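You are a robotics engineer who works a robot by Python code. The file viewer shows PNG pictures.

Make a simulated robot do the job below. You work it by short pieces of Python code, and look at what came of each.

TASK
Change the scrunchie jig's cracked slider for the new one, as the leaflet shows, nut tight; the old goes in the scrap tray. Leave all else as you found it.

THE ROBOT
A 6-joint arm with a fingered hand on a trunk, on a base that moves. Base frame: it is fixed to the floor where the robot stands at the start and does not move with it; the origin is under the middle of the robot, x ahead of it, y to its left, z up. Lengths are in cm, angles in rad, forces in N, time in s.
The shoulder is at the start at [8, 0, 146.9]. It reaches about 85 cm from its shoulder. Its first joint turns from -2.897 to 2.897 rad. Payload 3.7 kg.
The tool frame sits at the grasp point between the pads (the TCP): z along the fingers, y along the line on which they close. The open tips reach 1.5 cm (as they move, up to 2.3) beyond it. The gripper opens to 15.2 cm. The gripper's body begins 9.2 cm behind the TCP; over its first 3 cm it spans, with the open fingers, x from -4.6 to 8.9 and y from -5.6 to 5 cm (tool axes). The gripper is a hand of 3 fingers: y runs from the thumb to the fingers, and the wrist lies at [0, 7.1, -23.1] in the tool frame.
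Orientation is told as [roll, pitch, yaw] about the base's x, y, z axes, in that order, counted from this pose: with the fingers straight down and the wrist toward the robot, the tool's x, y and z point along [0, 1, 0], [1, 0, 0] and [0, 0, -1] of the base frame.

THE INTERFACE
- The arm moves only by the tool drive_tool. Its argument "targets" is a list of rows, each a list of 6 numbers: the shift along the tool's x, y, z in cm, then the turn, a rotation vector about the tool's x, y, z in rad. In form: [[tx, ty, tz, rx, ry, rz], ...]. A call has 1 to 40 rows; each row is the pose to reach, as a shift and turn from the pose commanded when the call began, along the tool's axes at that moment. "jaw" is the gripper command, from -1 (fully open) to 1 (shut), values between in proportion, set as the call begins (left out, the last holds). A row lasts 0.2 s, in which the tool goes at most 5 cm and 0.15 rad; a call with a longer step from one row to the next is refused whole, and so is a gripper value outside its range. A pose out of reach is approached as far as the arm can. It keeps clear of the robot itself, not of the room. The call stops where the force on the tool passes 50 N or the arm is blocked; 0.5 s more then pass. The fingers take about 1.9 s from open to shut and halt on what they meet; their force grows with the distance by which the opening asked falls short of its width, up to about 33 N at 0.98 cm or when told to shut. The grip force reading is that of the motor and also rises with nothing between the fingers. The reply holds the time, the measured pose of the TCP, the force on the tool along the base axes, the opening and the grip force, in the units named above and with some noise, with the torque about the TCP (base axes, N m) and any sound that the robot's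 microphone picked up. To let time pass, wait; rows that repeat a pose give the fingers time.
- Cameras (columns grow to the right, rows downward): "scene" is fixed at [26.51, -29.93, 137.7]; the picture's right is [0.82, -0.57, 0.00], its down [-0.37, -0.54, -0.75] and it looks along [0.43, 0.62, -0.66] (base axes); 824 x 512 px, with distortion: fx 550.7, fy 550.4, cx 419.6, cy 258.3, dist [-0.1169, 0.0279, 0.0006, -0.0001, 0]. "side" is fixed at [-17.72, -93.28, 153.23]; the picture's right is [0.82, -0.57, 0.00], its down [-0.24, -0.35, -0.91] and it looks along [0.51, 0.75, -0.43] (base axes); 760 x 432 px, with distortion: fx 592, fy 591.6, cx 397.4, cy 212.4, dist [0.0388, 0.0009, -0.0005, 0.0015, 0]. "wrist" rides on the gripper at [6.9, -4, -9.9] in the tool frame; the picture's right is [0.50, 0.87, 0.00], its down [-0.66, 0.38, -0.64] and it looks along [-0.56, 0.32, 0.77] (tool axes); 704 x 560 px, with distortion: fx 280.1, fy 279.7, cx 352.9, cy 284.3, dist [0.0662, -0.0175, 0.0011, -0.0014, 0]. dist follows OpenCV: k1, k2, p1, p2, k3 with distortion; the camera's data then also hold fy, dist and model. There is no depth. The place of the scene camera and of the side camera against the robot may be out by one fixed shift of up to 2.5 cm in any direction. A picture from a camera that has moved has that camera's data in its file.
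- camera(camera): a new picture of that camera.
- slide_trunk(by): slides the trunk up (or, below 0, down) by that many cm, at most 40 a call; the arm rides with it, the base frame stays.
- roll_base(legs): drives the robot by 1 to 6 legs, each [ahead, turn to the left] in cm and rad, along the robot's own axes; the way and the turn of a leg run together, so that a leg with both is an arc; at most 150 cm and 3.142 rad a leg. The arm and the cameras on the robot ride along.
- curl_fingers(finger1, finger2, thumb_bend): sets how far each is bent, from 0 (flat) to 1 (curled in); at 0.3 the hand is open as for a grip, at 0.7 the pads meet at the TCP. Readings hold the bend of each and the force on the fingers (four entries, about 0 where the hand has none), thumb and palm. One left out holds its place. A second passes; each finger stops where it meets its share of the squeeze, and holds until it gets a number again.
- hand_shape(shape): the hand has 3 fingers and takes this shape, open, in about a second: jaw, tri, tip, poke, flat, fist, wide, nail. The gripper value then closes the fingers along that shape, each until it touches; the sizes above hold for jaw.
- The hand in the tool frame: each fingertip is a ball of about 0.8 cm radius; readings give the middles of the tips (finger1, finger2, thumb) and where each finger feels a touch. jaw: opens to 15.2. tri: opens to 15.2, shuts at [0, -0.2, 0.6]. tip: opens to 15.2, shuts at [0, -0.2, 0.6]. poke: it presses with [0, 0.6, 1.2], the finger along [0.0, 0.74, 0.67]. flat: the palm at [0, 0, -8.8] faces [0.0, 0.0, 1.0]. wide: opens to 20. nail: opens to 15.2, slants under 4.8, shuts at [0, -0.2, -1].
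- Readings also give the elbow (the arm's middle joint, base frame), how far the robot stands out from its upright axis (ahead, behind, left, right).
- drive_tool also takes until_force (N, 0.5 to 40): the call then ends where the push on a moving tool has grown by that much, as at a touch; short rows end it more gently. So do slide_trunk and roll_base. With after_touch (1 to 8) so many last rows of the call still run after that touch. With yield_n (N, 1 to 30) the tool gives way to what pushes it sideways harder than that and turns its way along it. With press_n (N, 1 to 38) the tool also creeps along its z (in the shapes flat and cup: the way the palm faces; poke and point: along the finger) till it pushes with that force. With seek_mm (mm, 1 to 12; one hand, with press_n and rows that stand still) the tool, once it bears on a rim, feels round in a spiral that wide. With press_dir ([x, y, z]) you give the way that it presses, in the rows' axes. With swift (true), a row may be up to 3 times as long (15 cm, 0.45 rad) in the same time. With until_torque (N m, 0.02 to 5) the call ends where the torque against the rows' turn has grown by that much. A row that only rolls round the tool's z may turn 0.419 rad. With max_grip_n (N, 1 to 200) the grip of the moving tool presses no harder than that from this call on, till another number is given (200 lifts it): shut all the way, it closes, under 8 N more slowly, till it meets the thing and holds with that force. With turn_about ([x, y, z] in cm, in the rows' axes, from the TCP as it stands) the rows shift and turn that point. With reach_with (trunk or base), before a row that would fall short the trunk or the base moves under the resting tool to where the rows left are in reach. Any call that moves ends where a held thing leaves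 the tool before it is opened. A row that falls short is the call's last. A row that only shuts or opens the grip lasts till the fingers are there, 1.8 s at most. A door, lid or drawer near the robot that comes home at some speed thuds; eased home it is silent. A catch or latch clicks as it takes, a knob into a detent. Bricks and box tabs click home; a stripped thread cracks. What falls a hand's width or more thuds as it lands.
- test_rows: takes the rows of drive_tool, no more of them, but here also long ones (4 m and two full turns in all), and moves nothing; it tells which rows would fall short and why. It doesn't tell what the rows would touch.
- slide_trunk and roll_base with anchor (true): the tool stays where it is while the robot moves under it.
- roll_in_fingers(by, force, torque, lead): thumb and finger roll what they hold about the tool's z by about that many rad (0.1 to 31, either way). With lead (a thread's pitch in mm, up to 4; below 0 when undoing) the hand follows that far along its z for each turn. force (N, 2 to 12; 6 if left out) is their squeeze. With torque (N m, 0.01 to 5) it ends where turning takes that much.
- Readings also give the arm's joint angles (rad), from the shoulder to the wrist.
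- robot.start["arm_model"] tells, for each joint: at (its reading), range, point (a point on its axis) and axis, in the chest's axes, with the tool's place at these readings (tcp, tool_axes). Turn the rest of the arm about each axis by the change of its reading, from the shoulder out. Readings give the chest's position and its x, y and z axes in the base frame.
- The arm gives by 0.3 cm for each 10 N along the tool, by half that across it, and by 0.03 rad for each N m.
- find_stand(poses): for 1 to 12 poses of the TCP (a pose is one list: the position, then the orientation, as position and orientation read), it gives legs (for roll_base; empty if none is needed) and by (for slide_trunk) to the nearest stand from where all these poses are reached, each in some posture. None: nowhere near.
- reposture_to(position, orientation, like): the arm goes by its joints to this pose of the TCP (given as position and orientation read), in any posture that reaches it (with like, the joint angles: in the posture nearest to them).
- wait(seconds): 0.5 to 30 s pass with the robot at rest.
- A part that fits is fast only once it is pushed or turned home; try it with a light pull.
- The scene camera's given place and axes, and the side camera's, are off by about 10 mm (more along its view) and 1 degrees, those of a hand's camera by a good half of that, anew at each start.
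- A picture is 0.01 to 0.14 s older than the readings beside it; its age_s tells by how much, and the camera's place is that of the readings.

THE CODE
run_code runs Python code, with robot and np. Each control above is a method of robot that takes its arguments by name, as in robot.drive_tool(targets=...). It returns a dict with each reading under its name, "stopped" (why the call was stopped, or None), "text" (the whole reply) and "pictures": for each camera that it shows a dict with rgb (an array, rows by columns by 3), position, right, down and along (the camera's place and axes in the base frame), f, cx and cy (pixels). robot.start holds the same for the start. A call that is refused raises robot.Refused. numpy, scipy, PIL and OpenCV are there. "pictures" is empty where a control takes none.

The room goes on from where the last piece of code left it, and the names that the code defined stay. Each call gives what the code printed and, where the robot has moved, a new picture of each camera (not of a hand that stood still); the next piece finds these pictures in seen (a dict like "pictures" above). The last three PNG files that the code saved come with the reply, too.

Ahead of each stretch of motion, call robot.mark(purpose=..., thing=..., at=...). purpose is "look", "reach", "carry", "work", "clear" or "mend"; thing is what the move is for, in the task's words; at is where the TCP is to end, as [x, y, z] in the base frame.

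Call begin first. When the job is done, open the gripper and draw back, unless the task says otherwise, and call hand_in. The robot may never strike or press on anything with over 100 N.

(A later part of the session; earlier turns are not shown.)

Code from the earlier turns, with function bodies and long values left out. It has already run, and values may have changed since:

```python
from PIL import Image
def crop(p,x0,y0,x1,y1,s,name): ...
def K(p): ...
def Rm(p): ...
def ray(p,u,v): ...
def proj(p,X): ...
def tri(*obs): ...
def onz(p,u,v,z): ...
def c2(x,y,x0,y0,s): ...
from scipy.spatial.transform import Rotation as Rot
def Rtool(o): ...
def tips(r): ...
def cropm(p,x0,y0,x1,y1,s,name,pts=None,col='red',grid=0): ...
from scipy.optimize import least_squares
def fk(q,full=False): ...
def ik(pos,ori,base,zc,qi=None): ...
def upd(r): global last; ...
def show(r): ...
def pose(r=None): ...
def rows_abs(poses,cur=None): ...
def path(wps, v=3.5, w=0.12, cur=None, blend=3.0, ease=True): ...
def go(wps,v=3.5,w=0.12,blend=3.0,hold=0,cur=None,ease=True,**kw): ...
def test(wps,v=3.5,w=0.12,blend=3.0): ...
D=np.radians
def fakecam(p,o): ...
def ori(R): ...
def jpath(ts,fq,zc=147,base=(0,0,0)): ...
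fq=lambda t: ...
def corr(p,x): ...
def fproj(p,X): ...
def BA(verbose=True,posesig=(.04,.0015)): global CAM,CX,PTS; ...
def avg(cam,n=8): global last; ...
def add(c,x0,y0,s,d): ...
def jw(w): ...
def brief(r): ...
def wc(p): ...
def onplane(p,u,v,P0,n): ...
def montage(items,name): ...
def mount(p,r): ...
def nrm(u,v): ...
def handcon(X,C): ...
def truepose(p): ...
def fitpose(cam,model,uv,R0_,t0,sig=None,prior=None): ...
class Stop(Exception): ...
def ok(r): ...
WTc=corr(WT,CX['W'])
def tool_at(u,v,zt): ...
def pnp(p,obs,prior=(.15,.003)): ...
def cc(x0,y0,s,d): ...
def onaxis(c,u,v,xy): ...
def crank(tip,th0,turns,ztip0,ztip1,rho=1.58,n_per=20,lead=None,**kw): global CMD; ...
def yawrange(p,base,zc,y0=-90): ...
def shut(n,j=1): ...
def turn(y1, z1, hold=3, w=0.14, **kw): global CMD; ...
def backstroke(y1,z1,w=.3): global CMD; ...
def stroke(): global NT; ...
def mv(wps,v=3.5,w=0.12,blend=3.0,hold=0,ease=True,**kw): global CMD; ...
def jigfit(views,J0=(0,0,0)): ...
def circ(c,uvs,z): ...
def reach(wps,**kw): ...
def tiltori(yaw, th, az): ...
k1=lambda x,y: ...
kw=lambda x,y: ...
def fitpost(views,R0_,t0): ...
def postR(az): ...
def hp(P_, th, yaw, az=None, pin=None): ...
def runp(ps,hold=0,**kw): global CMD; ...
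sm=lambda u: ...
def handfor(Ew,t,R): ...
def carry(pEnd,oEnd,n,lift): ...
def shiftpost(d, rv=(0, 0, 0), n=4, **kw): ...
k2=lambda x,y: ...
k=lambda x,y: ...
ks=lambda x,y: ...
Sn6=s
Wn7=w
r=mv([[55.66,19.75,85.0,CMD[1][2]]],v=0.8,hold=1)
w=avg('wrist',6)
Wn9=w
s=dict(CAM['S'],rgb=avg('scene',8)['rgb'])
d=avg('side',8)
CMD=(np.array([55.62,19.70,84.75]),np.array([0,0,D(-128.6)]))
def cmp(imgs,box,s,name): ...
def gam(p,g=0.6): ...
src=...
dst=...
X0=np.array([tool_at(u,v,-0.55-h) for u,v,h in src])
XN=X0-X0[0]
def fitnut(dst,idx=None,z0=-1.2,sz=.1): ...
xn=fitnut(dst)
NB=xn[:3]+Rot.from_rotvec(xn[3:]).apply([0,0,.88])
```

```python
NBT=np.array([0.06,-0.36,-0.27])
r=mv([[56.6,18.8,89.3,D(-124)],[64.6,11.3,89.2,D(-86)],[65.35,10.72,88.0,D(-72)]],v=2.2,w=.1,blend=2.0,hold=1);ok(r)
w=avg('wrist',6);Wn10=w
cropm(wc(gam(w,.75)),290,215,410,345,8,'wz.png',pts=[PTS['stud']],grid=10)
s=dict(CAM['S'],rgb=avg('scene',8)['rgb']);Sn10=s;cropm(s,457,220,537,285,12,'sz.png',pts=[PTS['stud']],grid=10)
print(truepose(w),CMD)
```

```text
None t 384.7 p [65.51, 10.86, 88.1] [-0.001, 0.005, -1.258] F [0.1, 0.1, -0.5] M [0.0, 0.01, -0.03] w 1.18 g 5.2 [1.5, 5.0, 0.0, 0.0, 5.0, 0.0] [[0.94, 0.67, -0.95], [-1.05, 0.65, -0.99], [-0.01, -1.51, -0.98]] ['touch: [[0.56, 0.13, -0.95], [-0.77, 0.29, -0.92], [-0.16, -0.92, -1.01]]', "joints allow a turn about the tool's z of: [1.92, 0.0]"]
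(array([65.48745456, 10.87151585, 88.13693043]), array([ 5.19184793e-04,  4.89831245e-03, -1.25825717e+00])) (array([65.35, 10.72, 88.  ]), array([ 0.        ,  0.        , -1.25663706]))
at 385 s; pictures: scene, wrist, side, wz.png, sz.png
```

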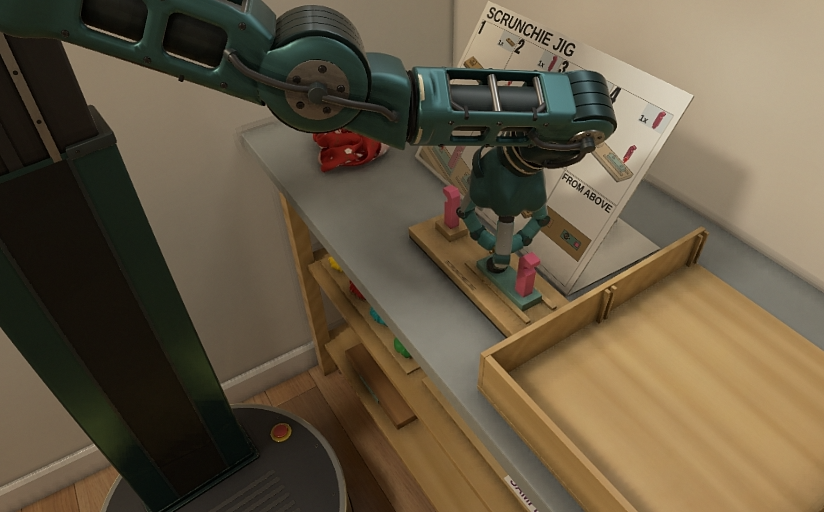

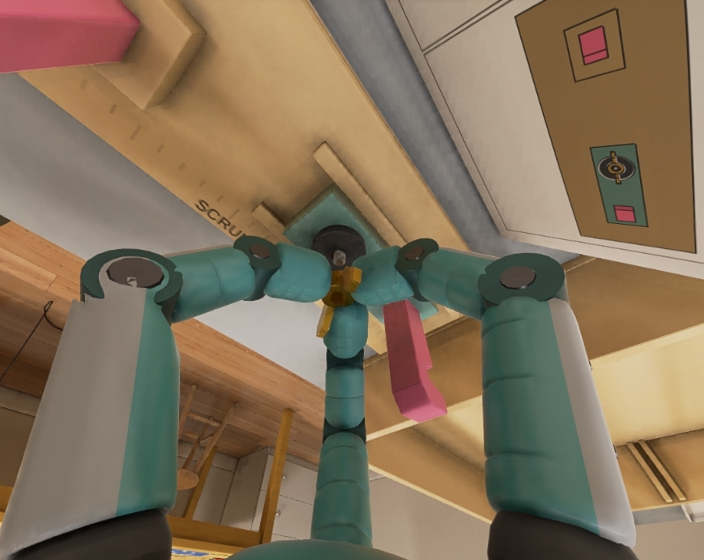

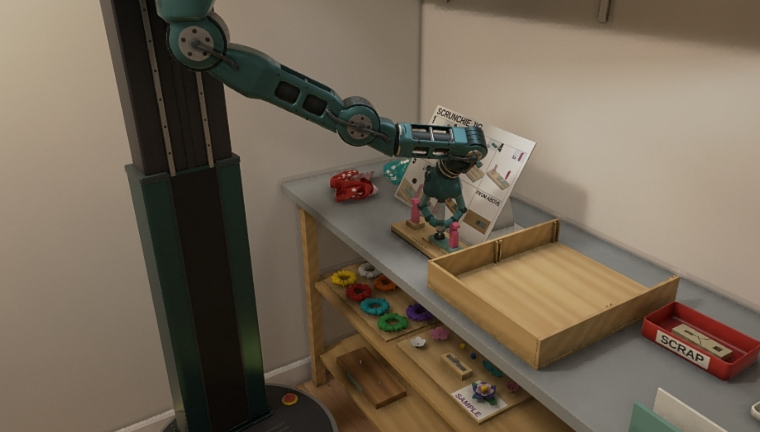

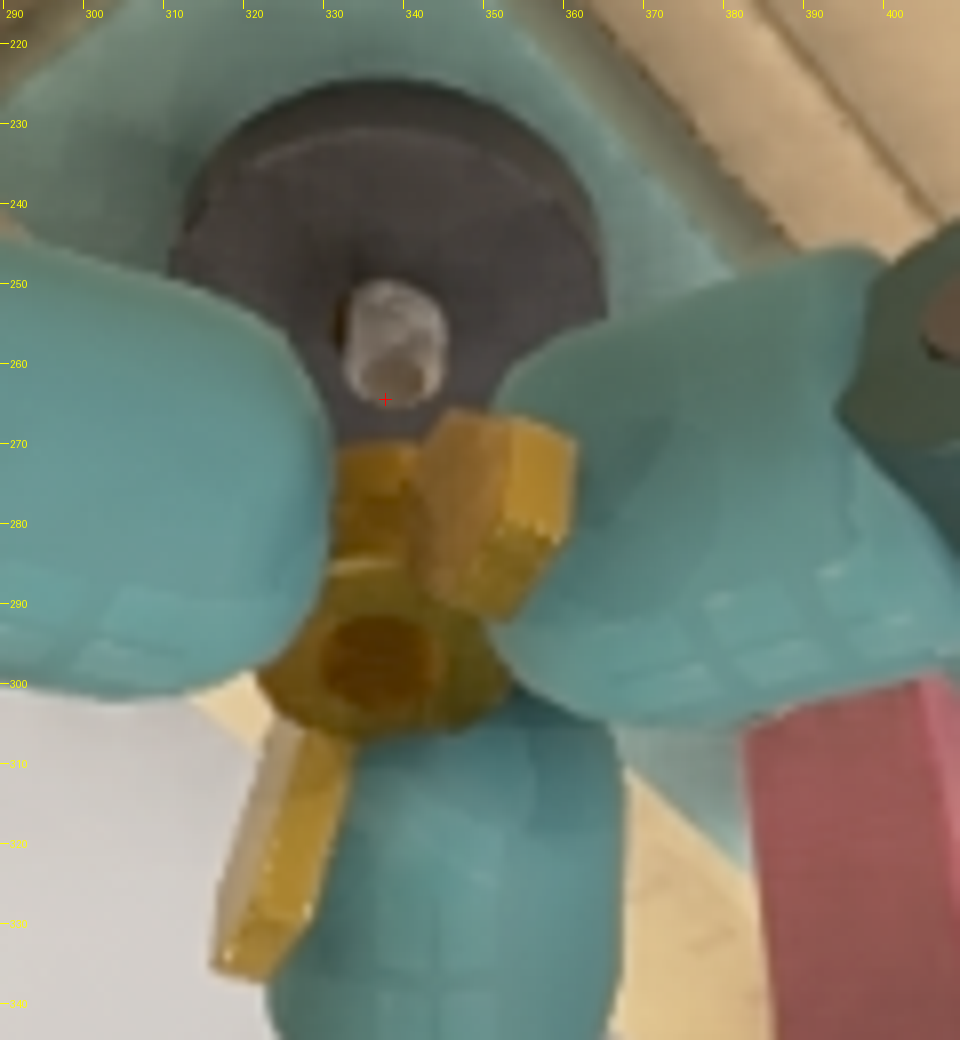

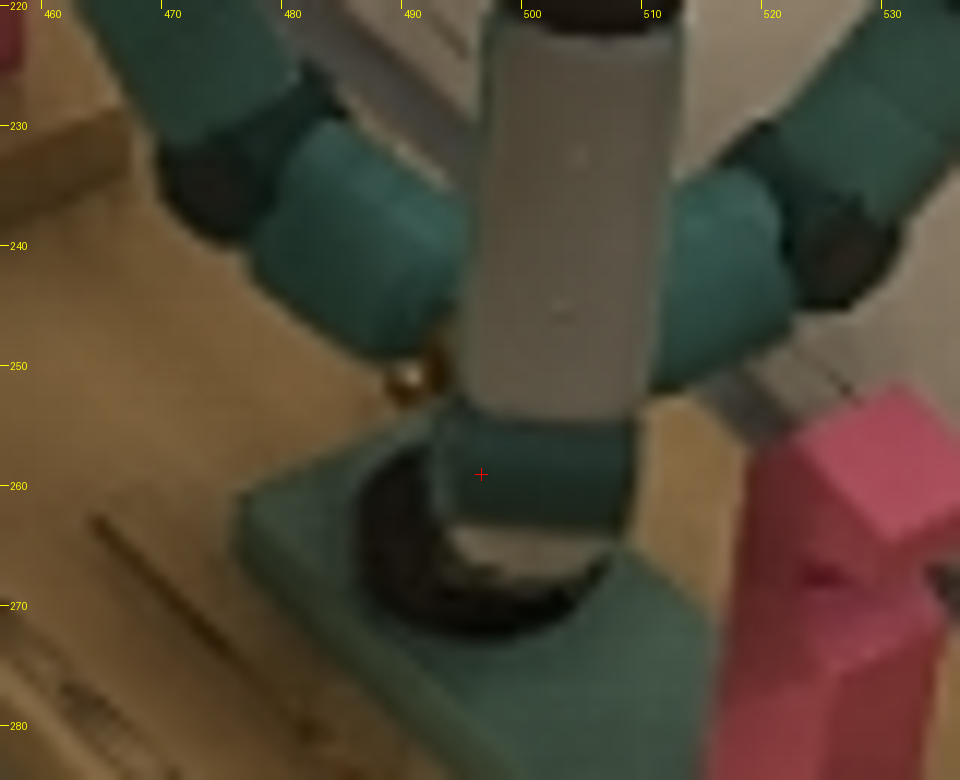

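```python
cropm(wc(Wn10),230,130,460,340,5,'wz.png',pts=[PTS[k] for k in ('railFL','railNL','stud','railFR','railN','sl_FL','sl_NL')],grid=10)
st=tool_at(338.8,262,1.27);print(st, onz(wc(Wn10),338.8,262,86.85))
dst=np.array([(337,296.8),(337,270),(337,284.7),(353.5,266.2),(361.5,269.5),(352.8,279),(360,282),(315.8,335.3),(323,337)])
xn=fitnut(dst);NB=xn[:3]+Rot.from_rotvec(xn[3:]).apply([0,0,.88]);print(NB)
print(onz(Sn6,497.15,259,86.85))
```

```text
[ 0.07183085 -0.37884826  1.27      ] [65.43 11.25 86.85]
pos [ 0.04 -0.32 -1.09] rot deg [-1.6  0.6 -3.5] sd [0.05 0.02 0.05] [0.6 0.4 0.3] res 0.98
[ 0.05253317 -0.29556262 -0.21371809]
[65.34 11.14 86.85]
at 385 s; pictures: wz.png
```

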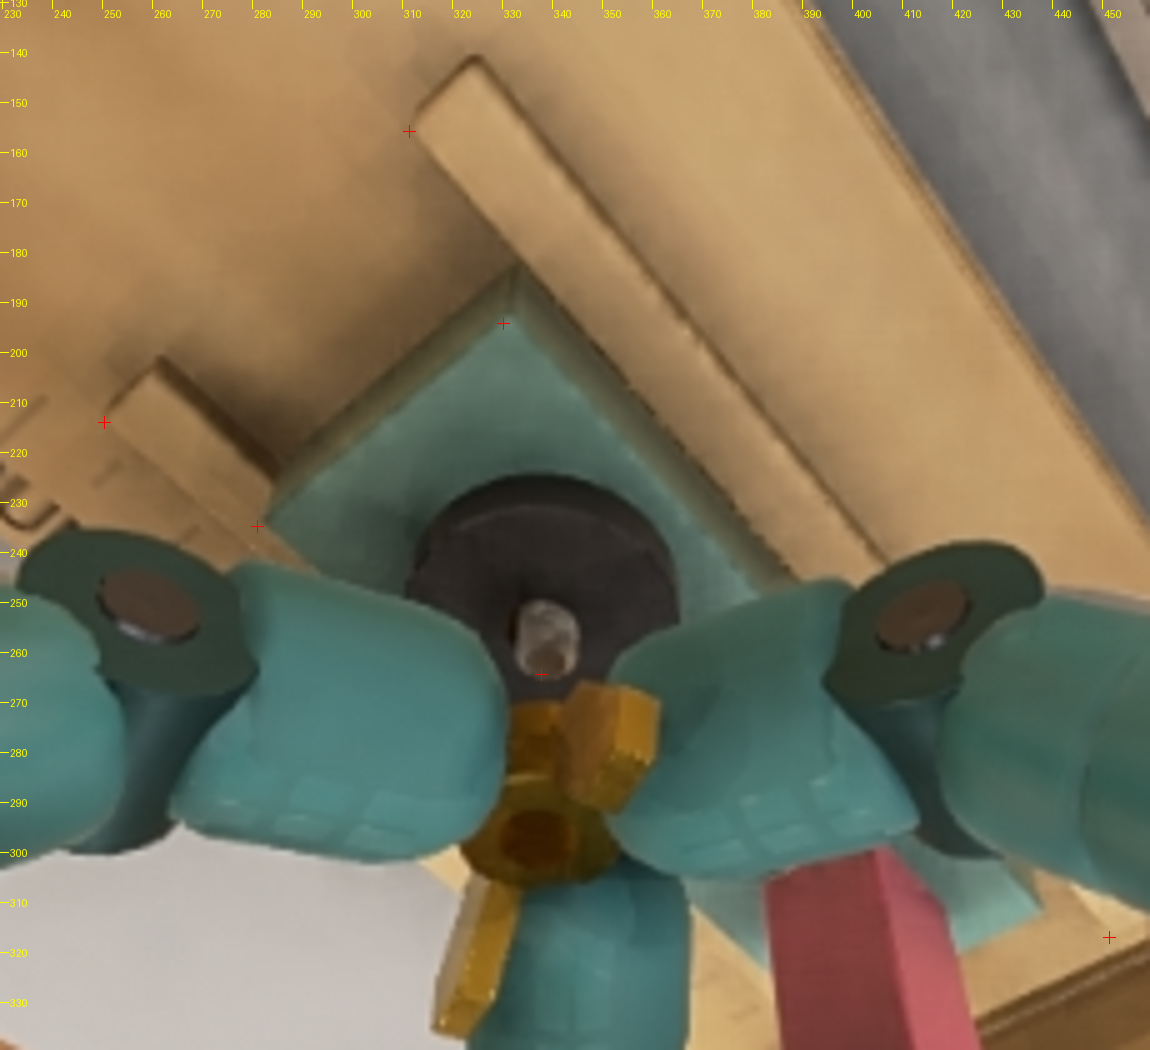

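```python
r=mv([[65.35,10.74,86.85,D(-72)]],v=0.4,until_force=3);brief(r)
w=avg('wrist',4);Wn11=w
cropm(wc(gam(w,.75)),290,225,410,345,8,'wz0.png',grid=10)
if r['stopped'] is None:
    r=upd(robot.drive_tool(targets=[[0]*6]*7,press_n=3));brief(r)
    w=avg('wrist',4);Wn12=w
    cropm(wc(gam(w,.75)),290,225,410,345,8,'wz.png',grid=10)
print(truepose(w),CMD)
```

```text
None t 386.2 p [65.51, 10.94, 87.0] [0.001, 0.005, -1.258] F [0.3, 0.6, 0.9] M [-0.02, 0.02, -0.01] w 1.2 g 5.5 [1.7, 5.1, 0.1, 0.1, 5.2, 0.0] [[1.03, 0.65, -1.21], [-1.05, 0.65, -0.99], [-0.01, -1.51, -0.98]] ['touch: [[0.47, 0.23, -1.11], [-0.84, 0.21, -1.01], [-0.23, -0.95, -1.14]]', "joints allow a turn about the tool's z of: [1.92, 0.0]"]
None t 387.9 p [65.34, 10.74, 86.46] [0.001, 0.005, -1.258] F [1.6, 0.0, 0.1] M [0.05, 0.0, 0.0] w 1.19 g 5.1 [2.0, 5.5, 0.0, 0.1, 4.9, 0.0] [[1.0, 0.59, -1.01], [-1.05, 0.65, -0.99], [-0.01, -1.51, -0.98]] ['mean force: [0.67, -0.23, -0.17]', 'touch: [[0.47, 0.17, -0.99], [-0.77, 0.02, -1.01], [-0.05, -0.88, -1.0]]', 'out of reach, approached as far as the arm can: row 6 (row 6: the arm is stretched; short by 0.0 cm and 0.0 rad)', "joints allow a turn about the tool's z of: [0.0, 0.0]"]
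(array([65.36992759, 10.80493242, 86.43410296]), array([ 0.00160781,  0.00370986, -1.25850287])) (array([65.35, 10.74, 86.85]), array([ 0.        ,  0.        , -1.25663706]))
at 388 s; pictures: scene, wrist, side, wz0.png, wz.png
```

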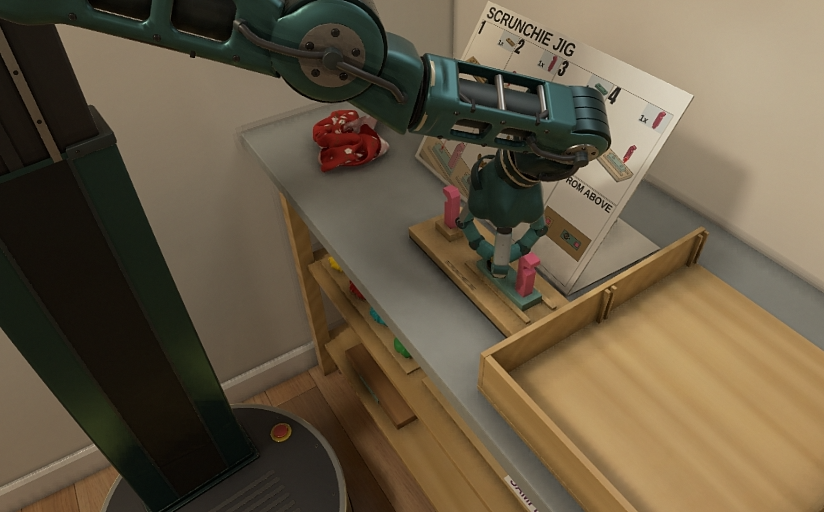

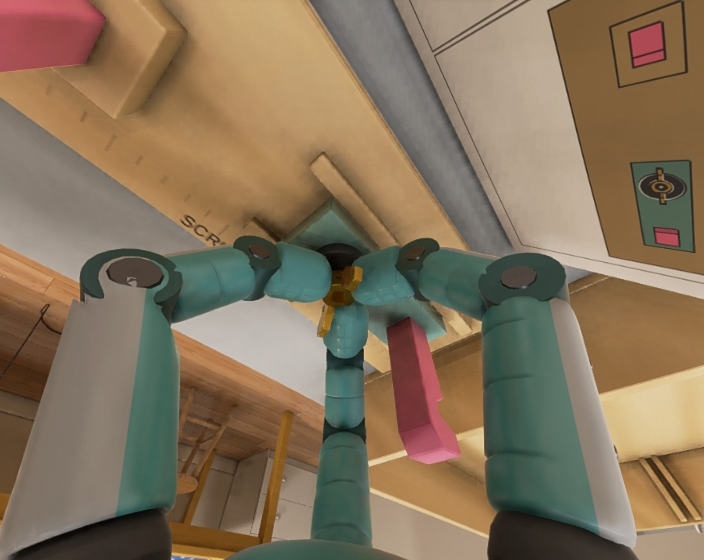

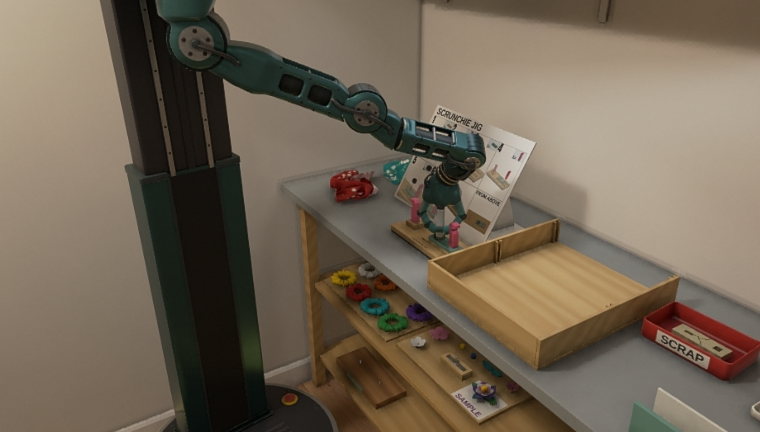

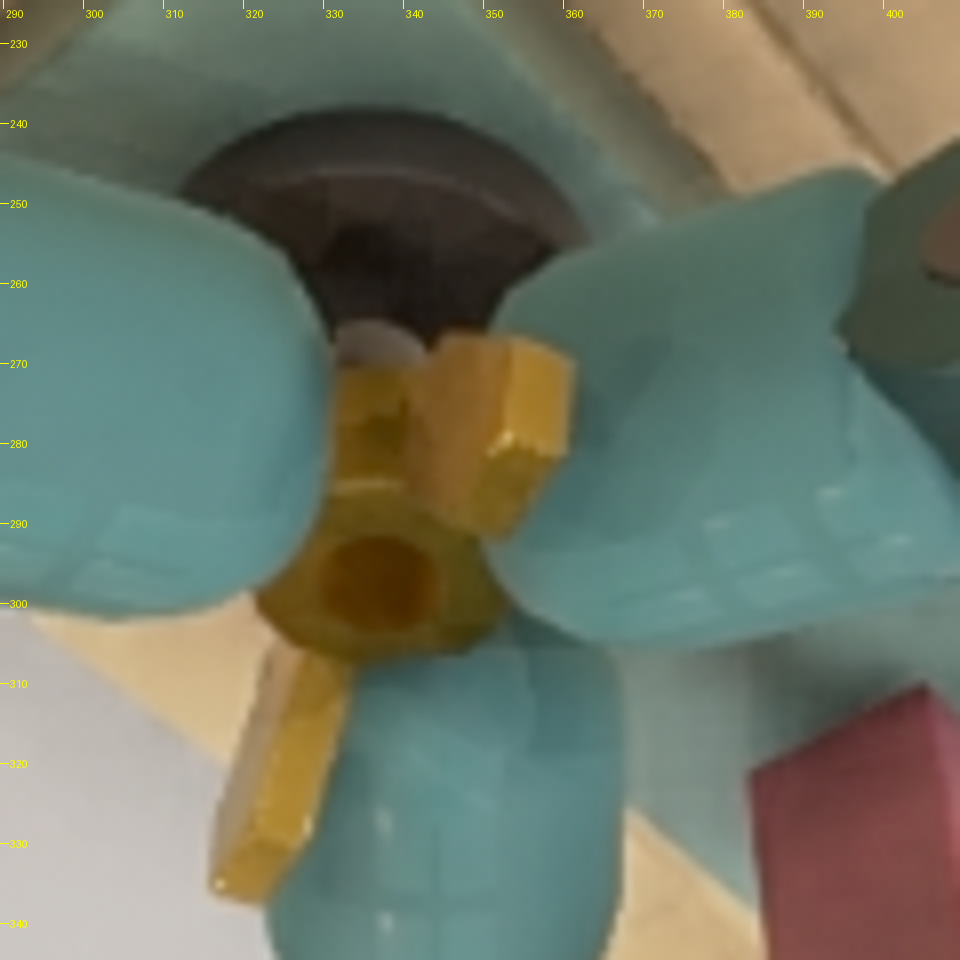

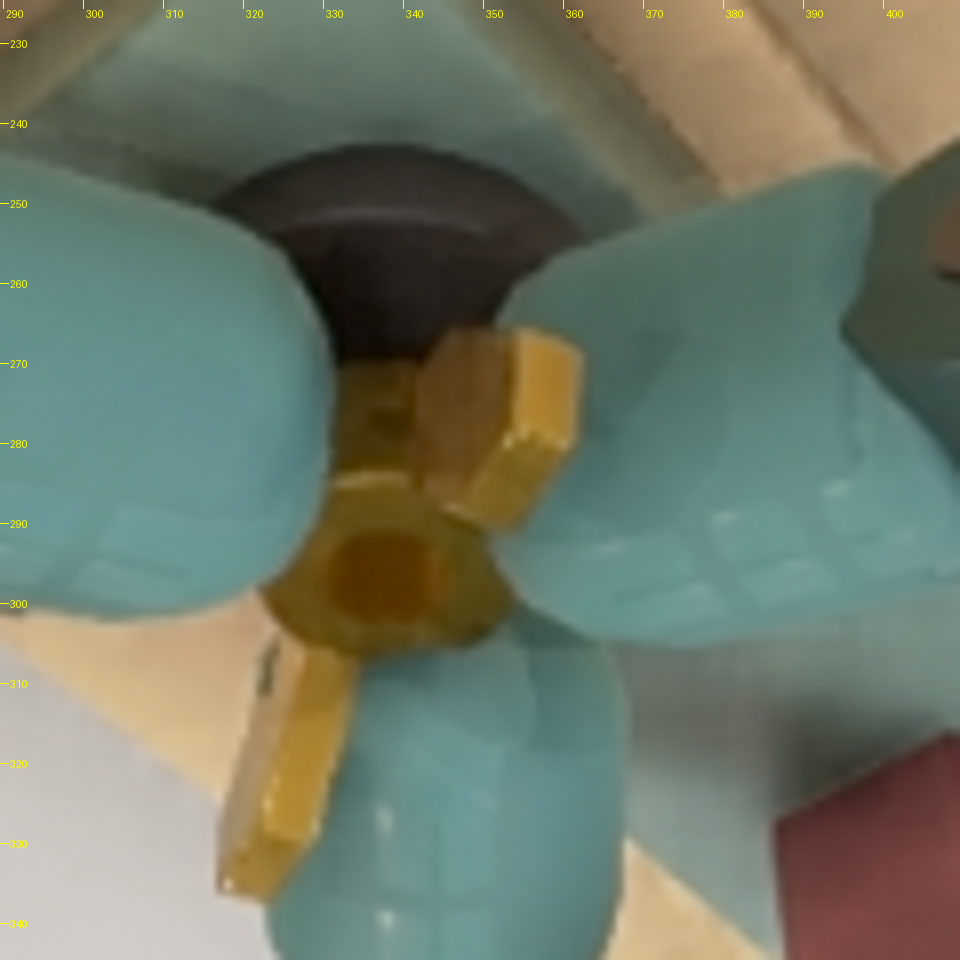

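```python
robot.mark(purpose='work',thing='wing nut',at=[65.1,10.9,86.3])
n=12;u=np.r_[.6,np.ones(n-2),.5].cumsum();u/=u[-1]
rows=[[0,0,0,0,0,float(D(48)*a)] for a in u];rows+=[rows[-1]]*3
print(robot.test_rows(targets=rows)['text'][:200])
r=upd(robot.drive_tool(targets=rows,press_n=3,turn_about=[0.06,-0.33,0],until_torque=0.2));brief(r)
print(r['joint angles'],r['chest position'])
w=avg('wrist',4);Wn13=w
cropm(wc(gam(w,.75)),290,225,410,345,8,'wz.png',grid=10)
s=dict(CAM['S'],rgb=avg('scene',8)['rgb']);Sn13=s;cropm(gam(s,.75),457,220,547,295,11,'sz.png',pts=[PTS['stud']],grid=10)
print(truepose(w))
```

```text
every row is in reach
fingertips at the last pose, as now bent (base frame): [[66.0, 9.8, 87.4], [64.2, 10.8, 87.4], [66.2, 12.1, 87.4]]
None t 388.8 p [65.45, 10.89, 86.23] [-0.007, 0.007, -1.367] F [-0.8, -0.2, 4.4] M [0.0, 0.02, 0.04] w 1.21 g 5.1 [1.8, 6.6, 0.0, 0.0, 5.8, 0.0] [[1.01, 0.64, -1.1], [-1.07, 0.56, -1.12], [-0.06, -1.49, -1.06]] ['touch: [[0.42, 0.23, -1.17], [-0.93, 0.13, -1.08], [-0.14, -1.05, -1.09]]', 'out of reach, approached as far as the arm can: row 2 (row 2: joint 3 at its end (1 is at the shoulder); short by 0.0 cm and 0.0 rad)', "joints allow a turn about the tool's z of: [0.0, 0.0]"]
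[-1.059, 1.007, 0.0, 0.258, 0.557, -1.709, 0.901] [16.4, 33.93, 135.85]
(array([65.40591164, 10.88923407, 86.33606577]), array([-0.00605899,  0.0091263 , -1.3673668 ]))
at 389 s; pictures: scene, wrist, side, wz.png, sz.png
```

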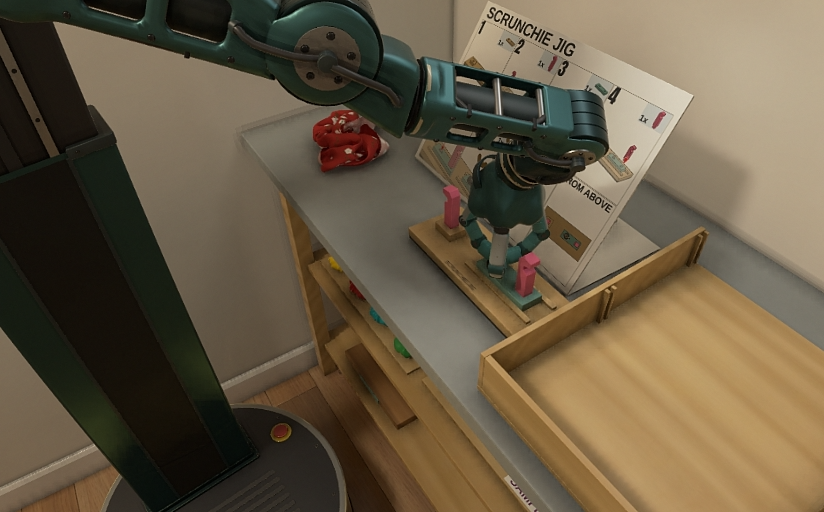

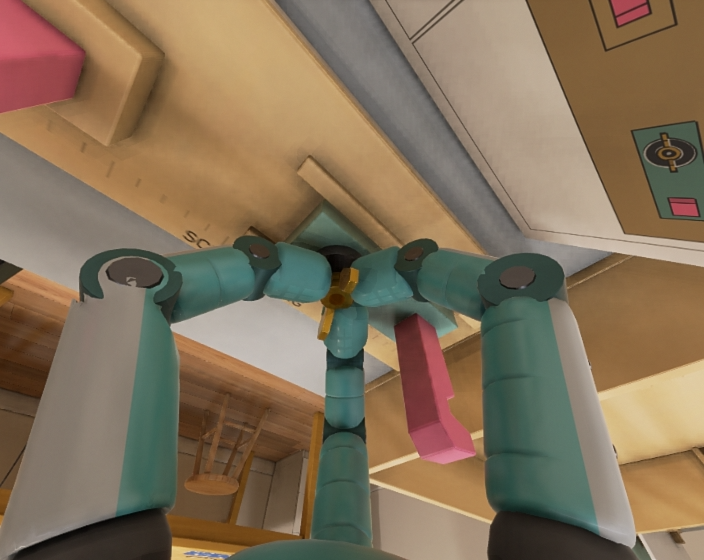

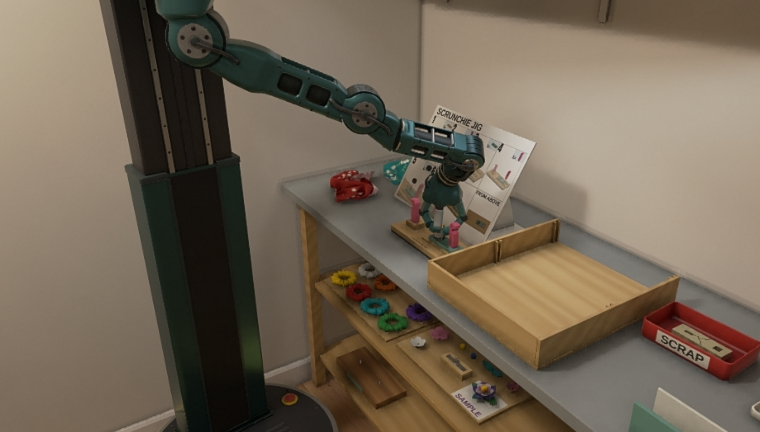

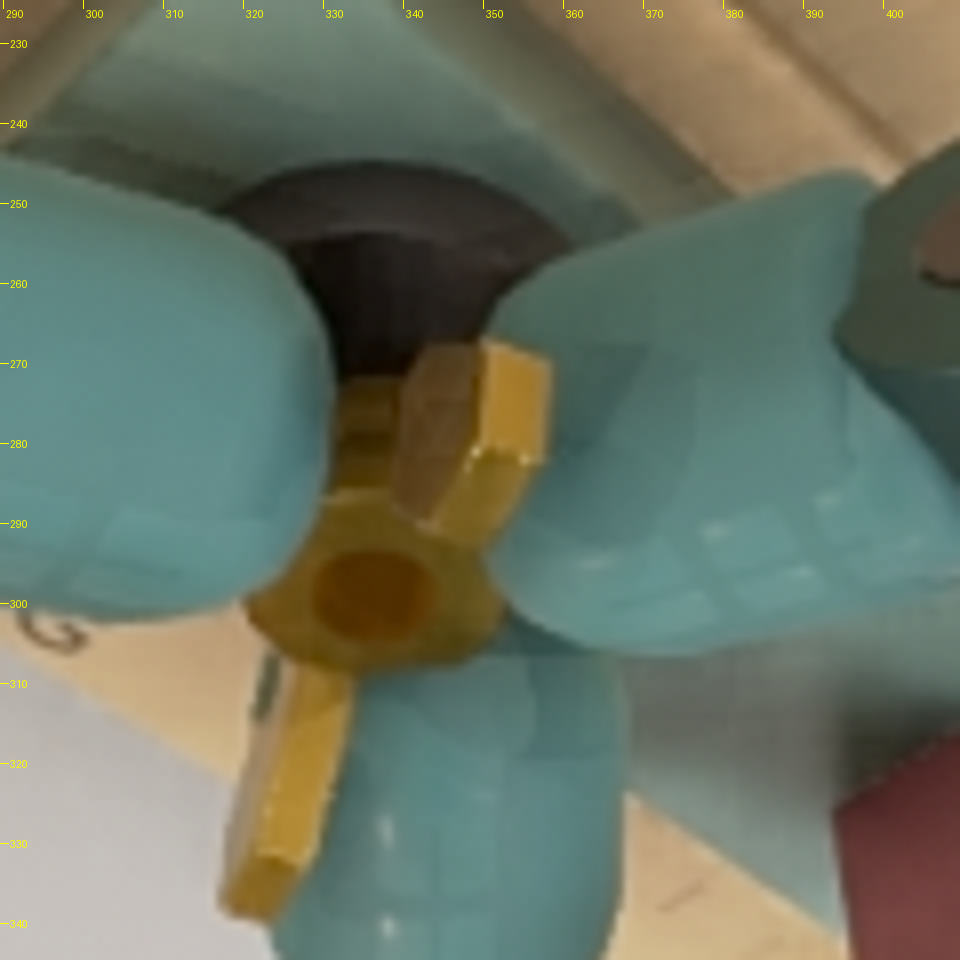

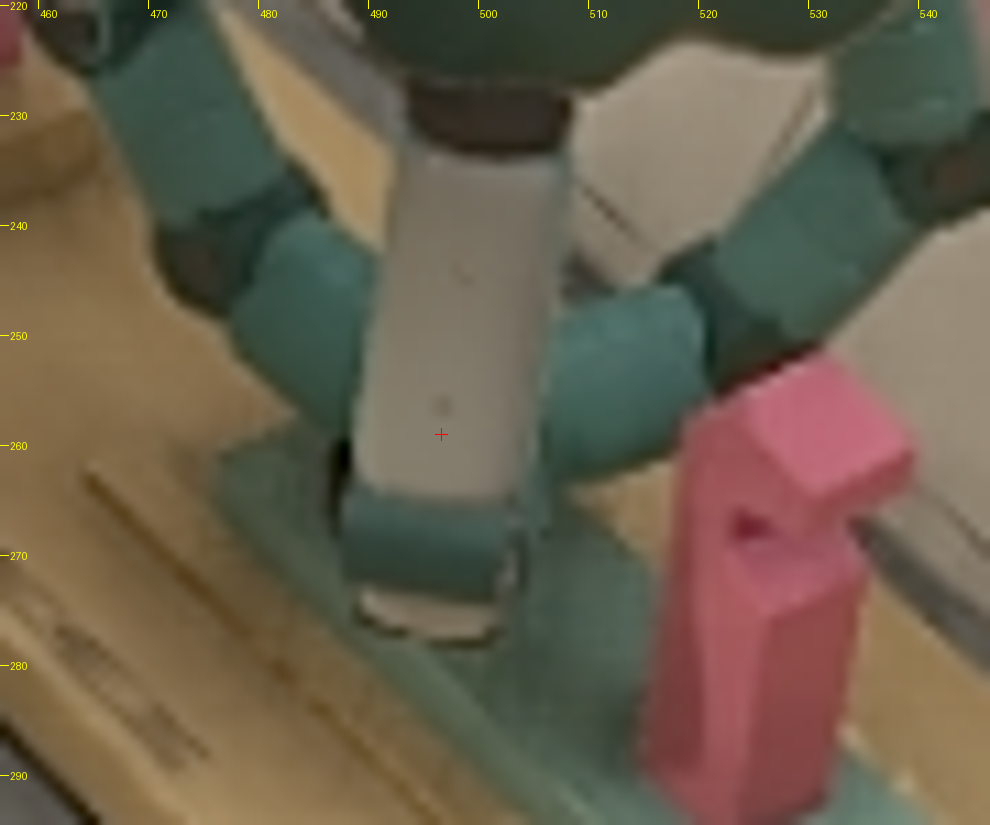

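```python
n=10;u=np.r_[.8,np.ones(n-2),.5].cumsum();u/=u[-1]
rows=[[0,0,0,0,0,float(D(41.5)*a)] for a in u];rows+=[rows[-1]]*3
print(robot.test_rows(targets=rows)['text'][:200])
r=upd(robot.drive_tool(targets=rows,press_n=3,turn_about=[0.06,-0.33,0],until_torque=0.2));brief(r)
print(r['joint angles'],r['chest position'])
w=avg('wrist',4);Wn14=w
cropm(wc(gam(w,.75)),290,225,410,345,8,'wz.png',grid=10)
s=dict(CAM['S'],rgb=avg('scene',8)['rgb']);Sn14=s;cropm(gam(s,.75),457,220,547,295,11,'sz.png',pts=[PTS['stud']],grid=10)
print(truepose(w))
```

```text
every row is in reach
fingertips at the last pose, as now bent (base frame): [[65.8, 9.8, 87.3], [64.0, 10.9, 87.3], [66.0, 12.1, 87.3]]
None t 391.9 p [65.23, 10.74, 86.35] [0.004, -0.003, -2.098] F [1.2, -2.8, 3.2] M [0.08, 0.01, 0.04] w 1.21 g 4.8 [2.2, 6.4, 0.1, 0.0, 5.0, 0.0] [[1.01, 0.64, -1.1], [-1.07, 0.56, -1.12], [-0.02, -1.61, -0.97]] ['mean force: [0.68, -2.45, 2.62]', 'touch: [[0.47, 0.25, -1.06], [-0.94, 0.02, -1.16], [-0.15, -1.0, -0.97]]', "joints allow a turn about the tool's z of: [1.222, -0.698]"]
[-1.033, 0.627, 0.0, 1.045, 0.695, -1.597, 1.695] [16.44, 33.88, 135.85]
(array([65.11209579, 10.82357418, 86.36638746]), array([ 5.00637985e-03, -2.36699712e-04, -2.09572941e+00]))
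at 392 s; pictures: scene, wrist, side, wz.png, sz.png
```

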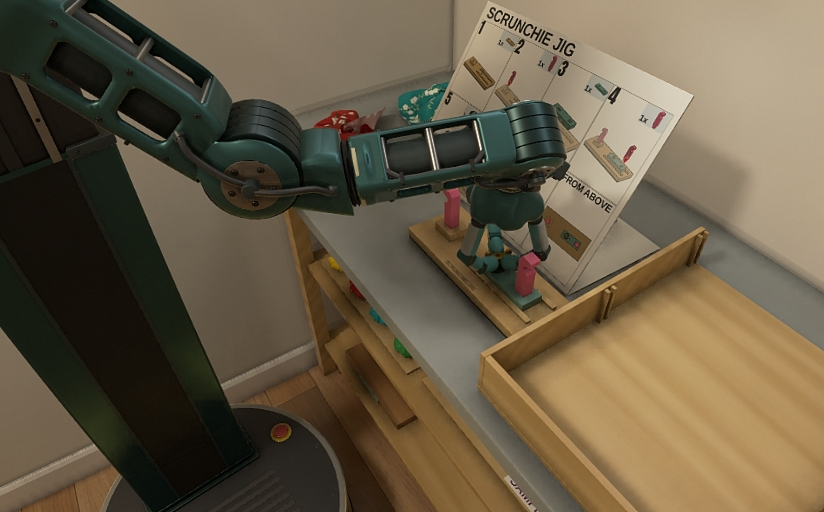

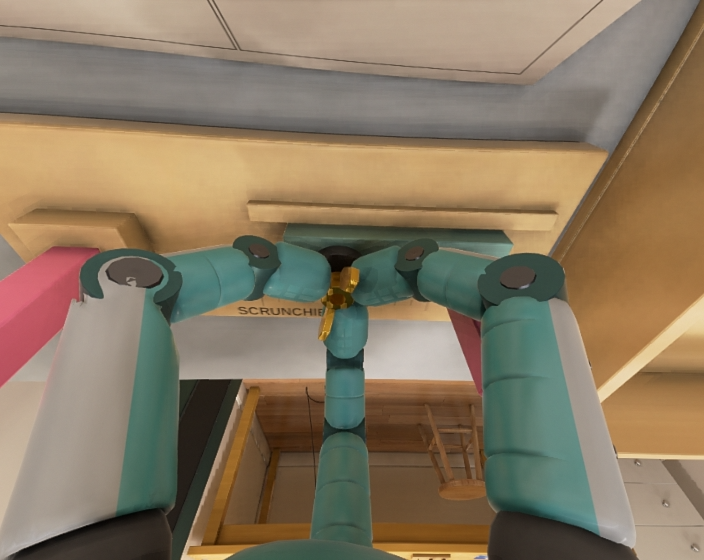

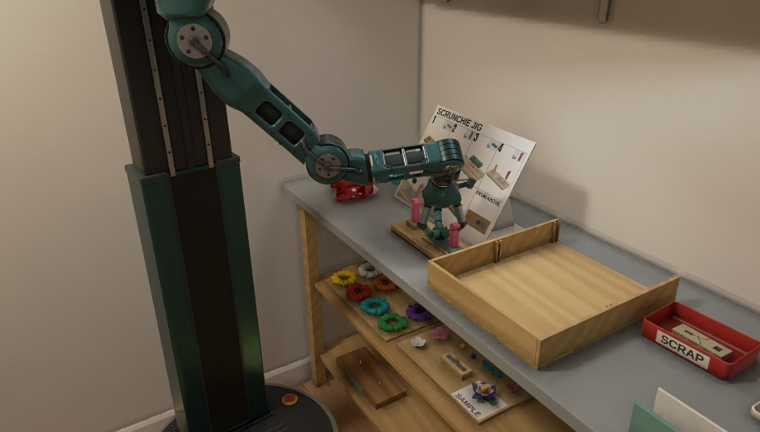

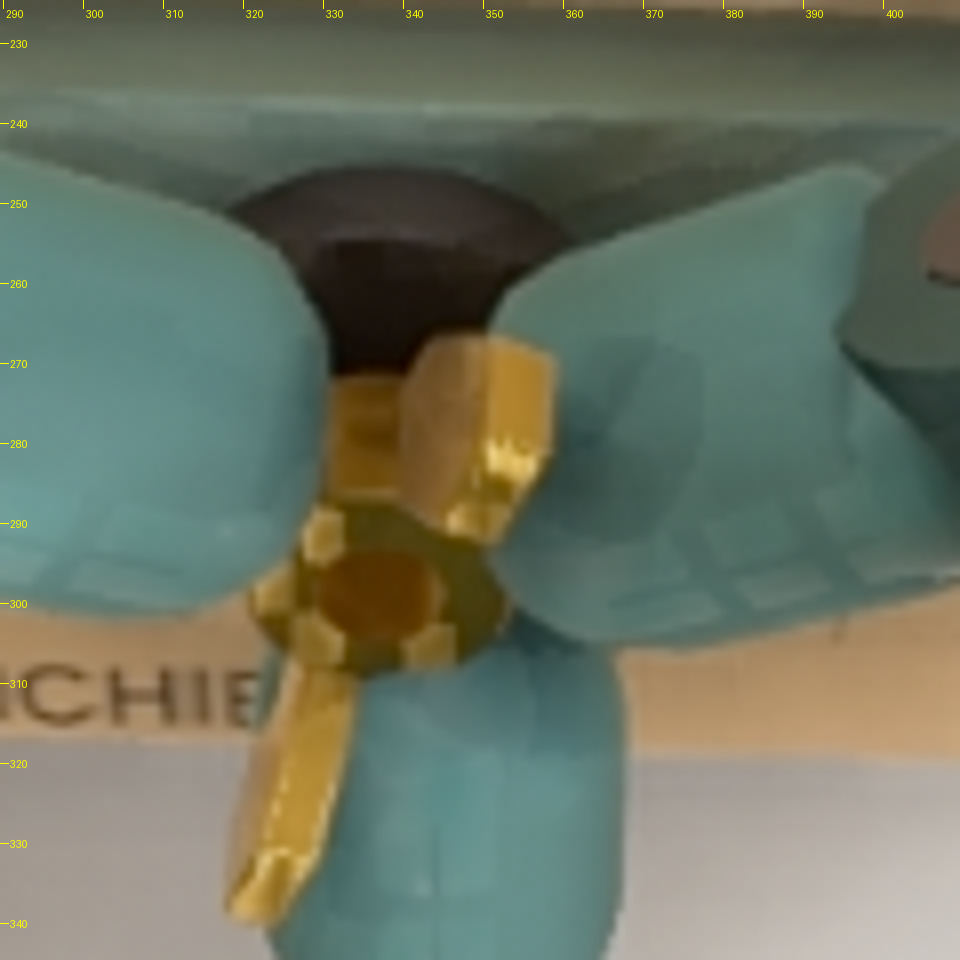

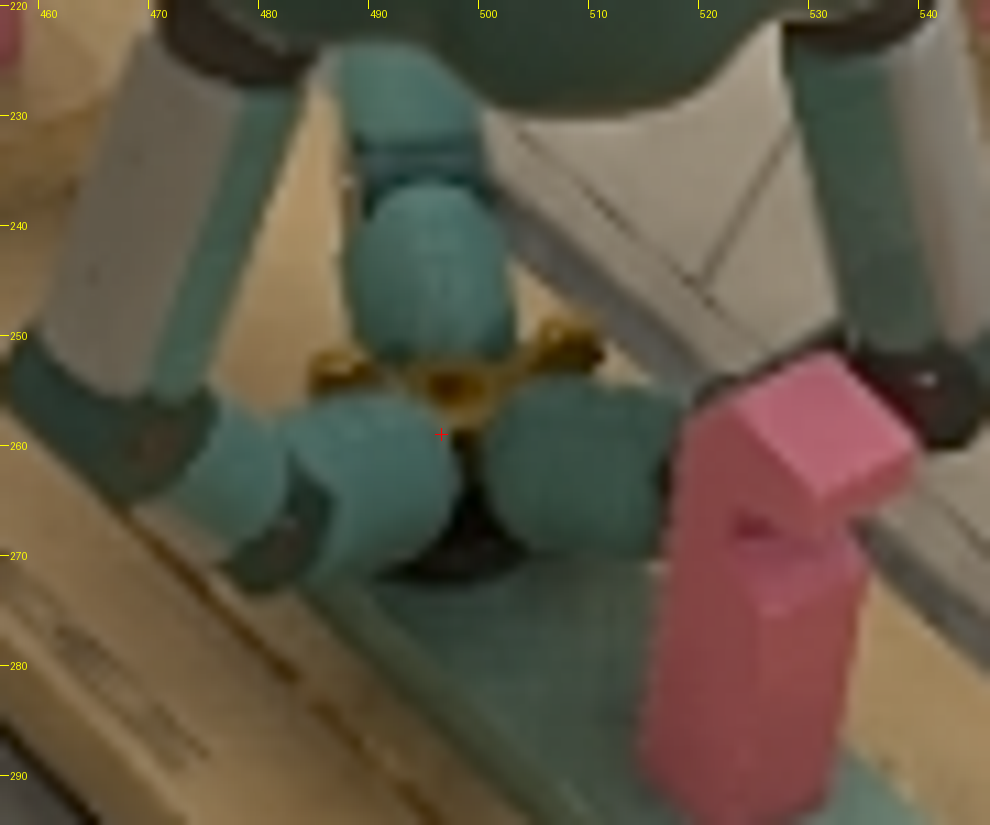

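```python
r=upd(robot.drive_tool(targets=[[0]*6],jaw=jw(4.5)));brief(r)
w=avg('wrist',4);Wn15=w
cropm(wc(gam(w,.75)),270,215,430,355,6,'wz.png',grid=10)
s=dict(CAM['S'],rgb=avg('scene',8)['rgb']);Sn15=s;cropm(gam(s,.75),457,220,547,295,11,'sz.png',pts=[PTS['stud']],grid=10)
print(truepose(w))
CMD=(np.array([65.12,10.80,86.27]),np.array([0,0,D(-120)]))
for yy in (-68,-66,-64,-62,-60):
    print(yy,robot.test_rows(targets=rows_abs(path([[65.31,11.02,88.0,D(yy)]],1,.12,CMD,2.0,True),CMD))['text'][:120].split('\n')[0])
```

```text
None t 394.0 p [65.24, 10.72, 86.37] [0.004, -0.003, -2.096] F [1.0, -1.1, -0.5] M [-0.01, 0.02, 0.0] w 4.83 g 0.1 [0.0, 0.0, 0.1, 0.1, 0.1, 0.1] [[2.55, 1.55, -0.98], [-2.84, 1.56, -0.94], [-0.04, -3.05, -1.02]] ['mean force: [0.33, -0.49, 0.36]', "joints allow a turn about the tool's z of: [1.222, -0.698]"]
(array([65.11648383, 10.80540631, 86.38088913]), array([ 4.70098768e-03, -8.36062335e-04, -2.09516093e+00]))
-68 every row is in reach
-66 every row is in reach
-64 every row is in reach
-62 every row is in reach
-60 every row is in reach
at 394 s; pictures: scene, wrist, side, wz.png, sz.png
```

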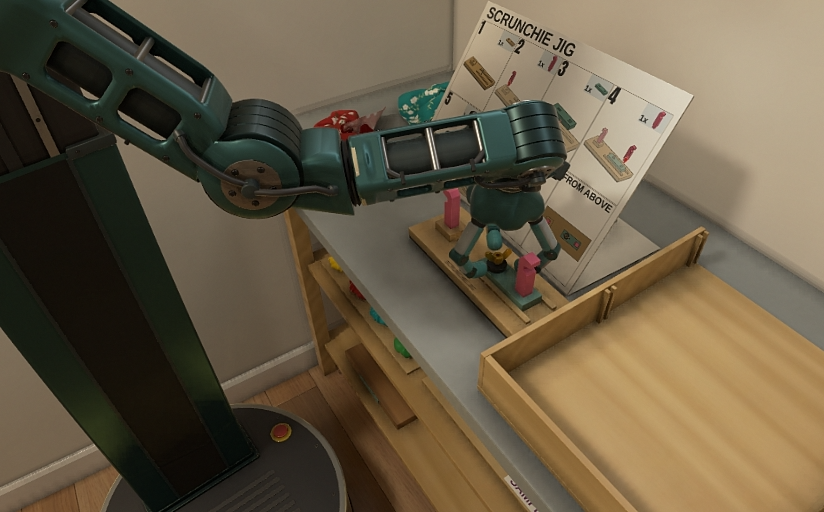

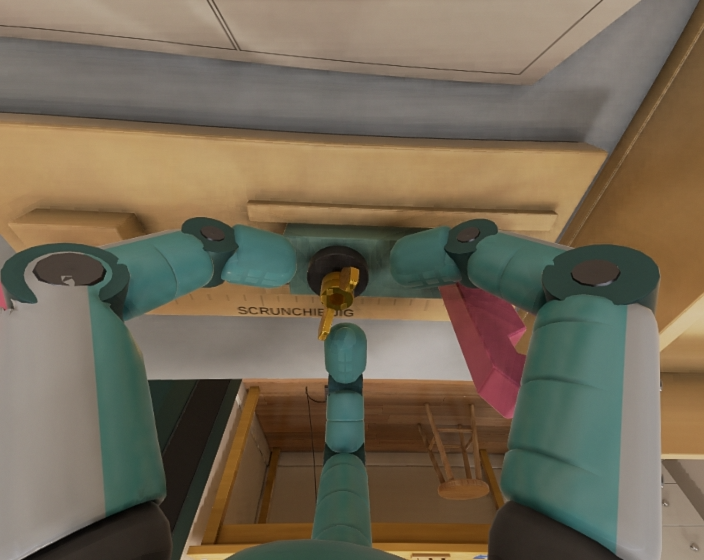

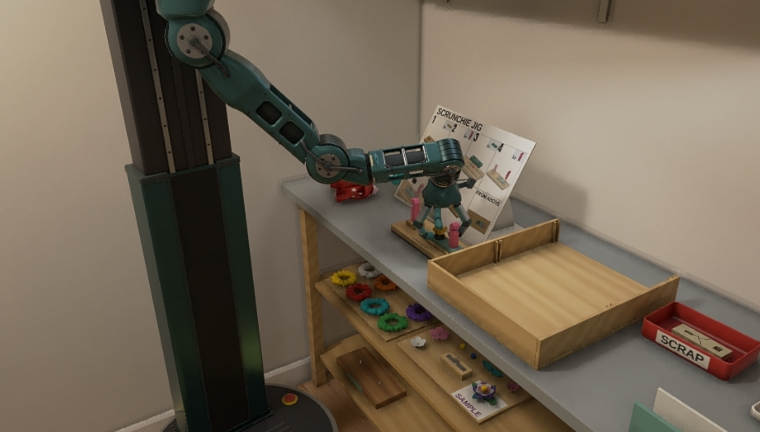

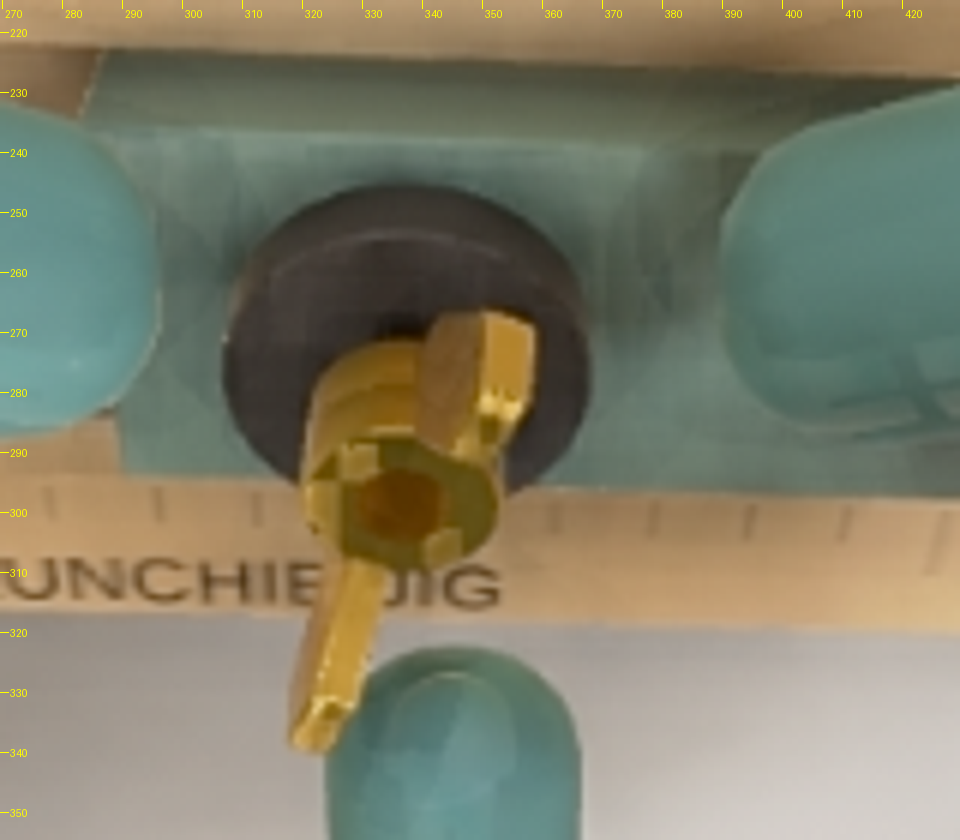

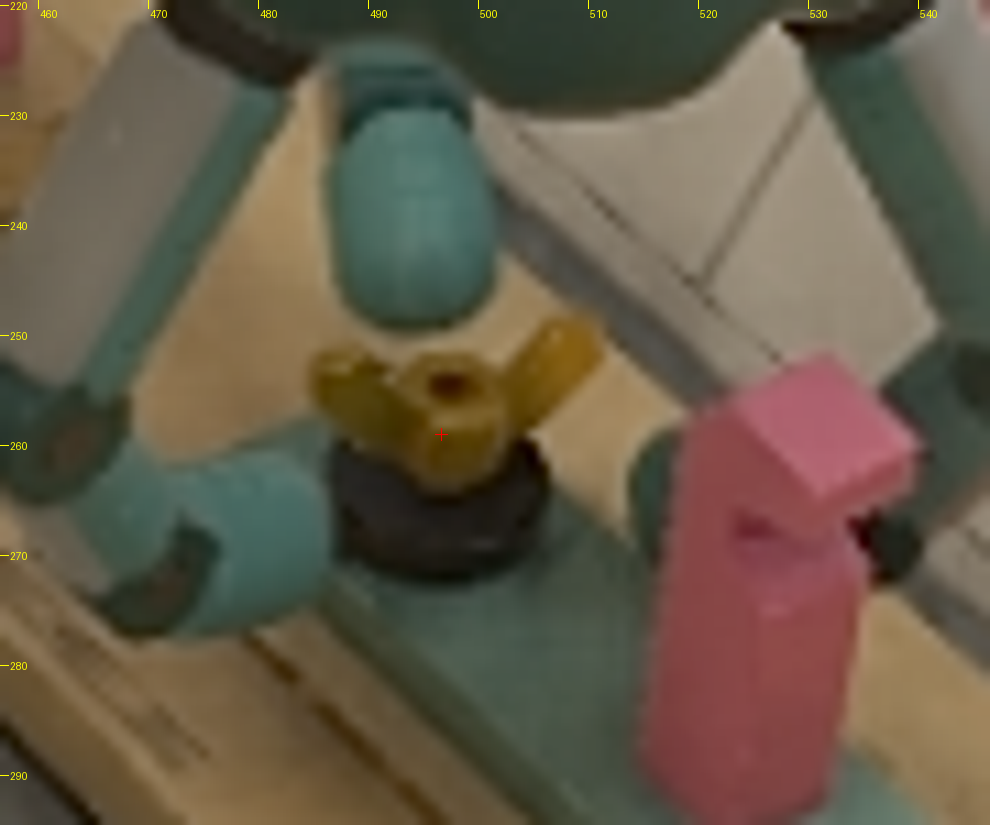

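```python
def hubz(s,u,v,xy=(65.34,11.14)):
    zs=np.arange(86.5,88.5,.005);P=np.array([[xy[0],xy[1],z] for z in zs]);e=np.linalg.norm(np.array(proj(s,P))-[u,v],axis=1);return round(zs[e.argmin()],3),round(e.min(),2)
print(hubz(Sn15,497.4,254.4))
AX_=np.array([65.31,11.02])
r=mv([[65.28,10.97,87.6,D(-106)],[AX_[0],AX_[1],87.95,D(-64)]],v=1,w=.14,blend=1);ok(r)
r=upd(robot.curl_fingers(finger1=.575,finger2=.575,thumb_bend=.575));brief(r)
w=avg('wrist',4);Wn16=w
cropm(wc(gam(w,.75)),270,205,430,345,6,'wz.png',grid=10)
s=dict(CAM['S'],rgb=avg('scene',8)['rgb']);Sn16=s;cropm(gam(s,.75),457,220,547,295,11,'sz.png',pts=[PTS['stud']],grid=10)
print(truepose(w),r['joint angles'])
```

```text
(np.float64(87.67), np.float64(0.24))
None t 396.3 p [65.37, 11.05, 87.84] [0.006, -0.002, -1.112] F [-0.4, -0.4, -0.2] M [-0.01, -0.03, 0.04] w 4.49 g 0.0 [0.1, 0.1, 0.0, 0.0, 0.1, 0.1] [[2.73, 1.65, -0.96], [-2.8, 1.57, -1.03], [-0.04, -3.05, -1.02]] ["joints allow a turn about the tool's z of: [0.0, 0.0]"]
None t 397.7 p [65.35, 11.05, 87.82] [0.004, -0.002, -1.114] F [0.2, 0.9, 0.2] M [-0.03, -0.01, -0.03] w 2.42 g 0.0 [0.0, 0.1, 0.0, 0.0, 0.0, 0.1] [[2.15, 1.22, -0.71], [-2.19, 1.29, -0.71], [-0.02, -2.01, -0.8]] ['mean force: [-0.08, -0.17, -0.34]']
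(array([65.28205169, 11.0906164 , 87.89890826]), array([ 4.98876364e-03, -8.35804732e-04, -1.11442004e+00])) [-1.087, 1.068, 0.0, 0.185, 0.45, -1.791, 0.696]
at 398 s; pictures: scene, wrist, side, wz.png, sz.png
```

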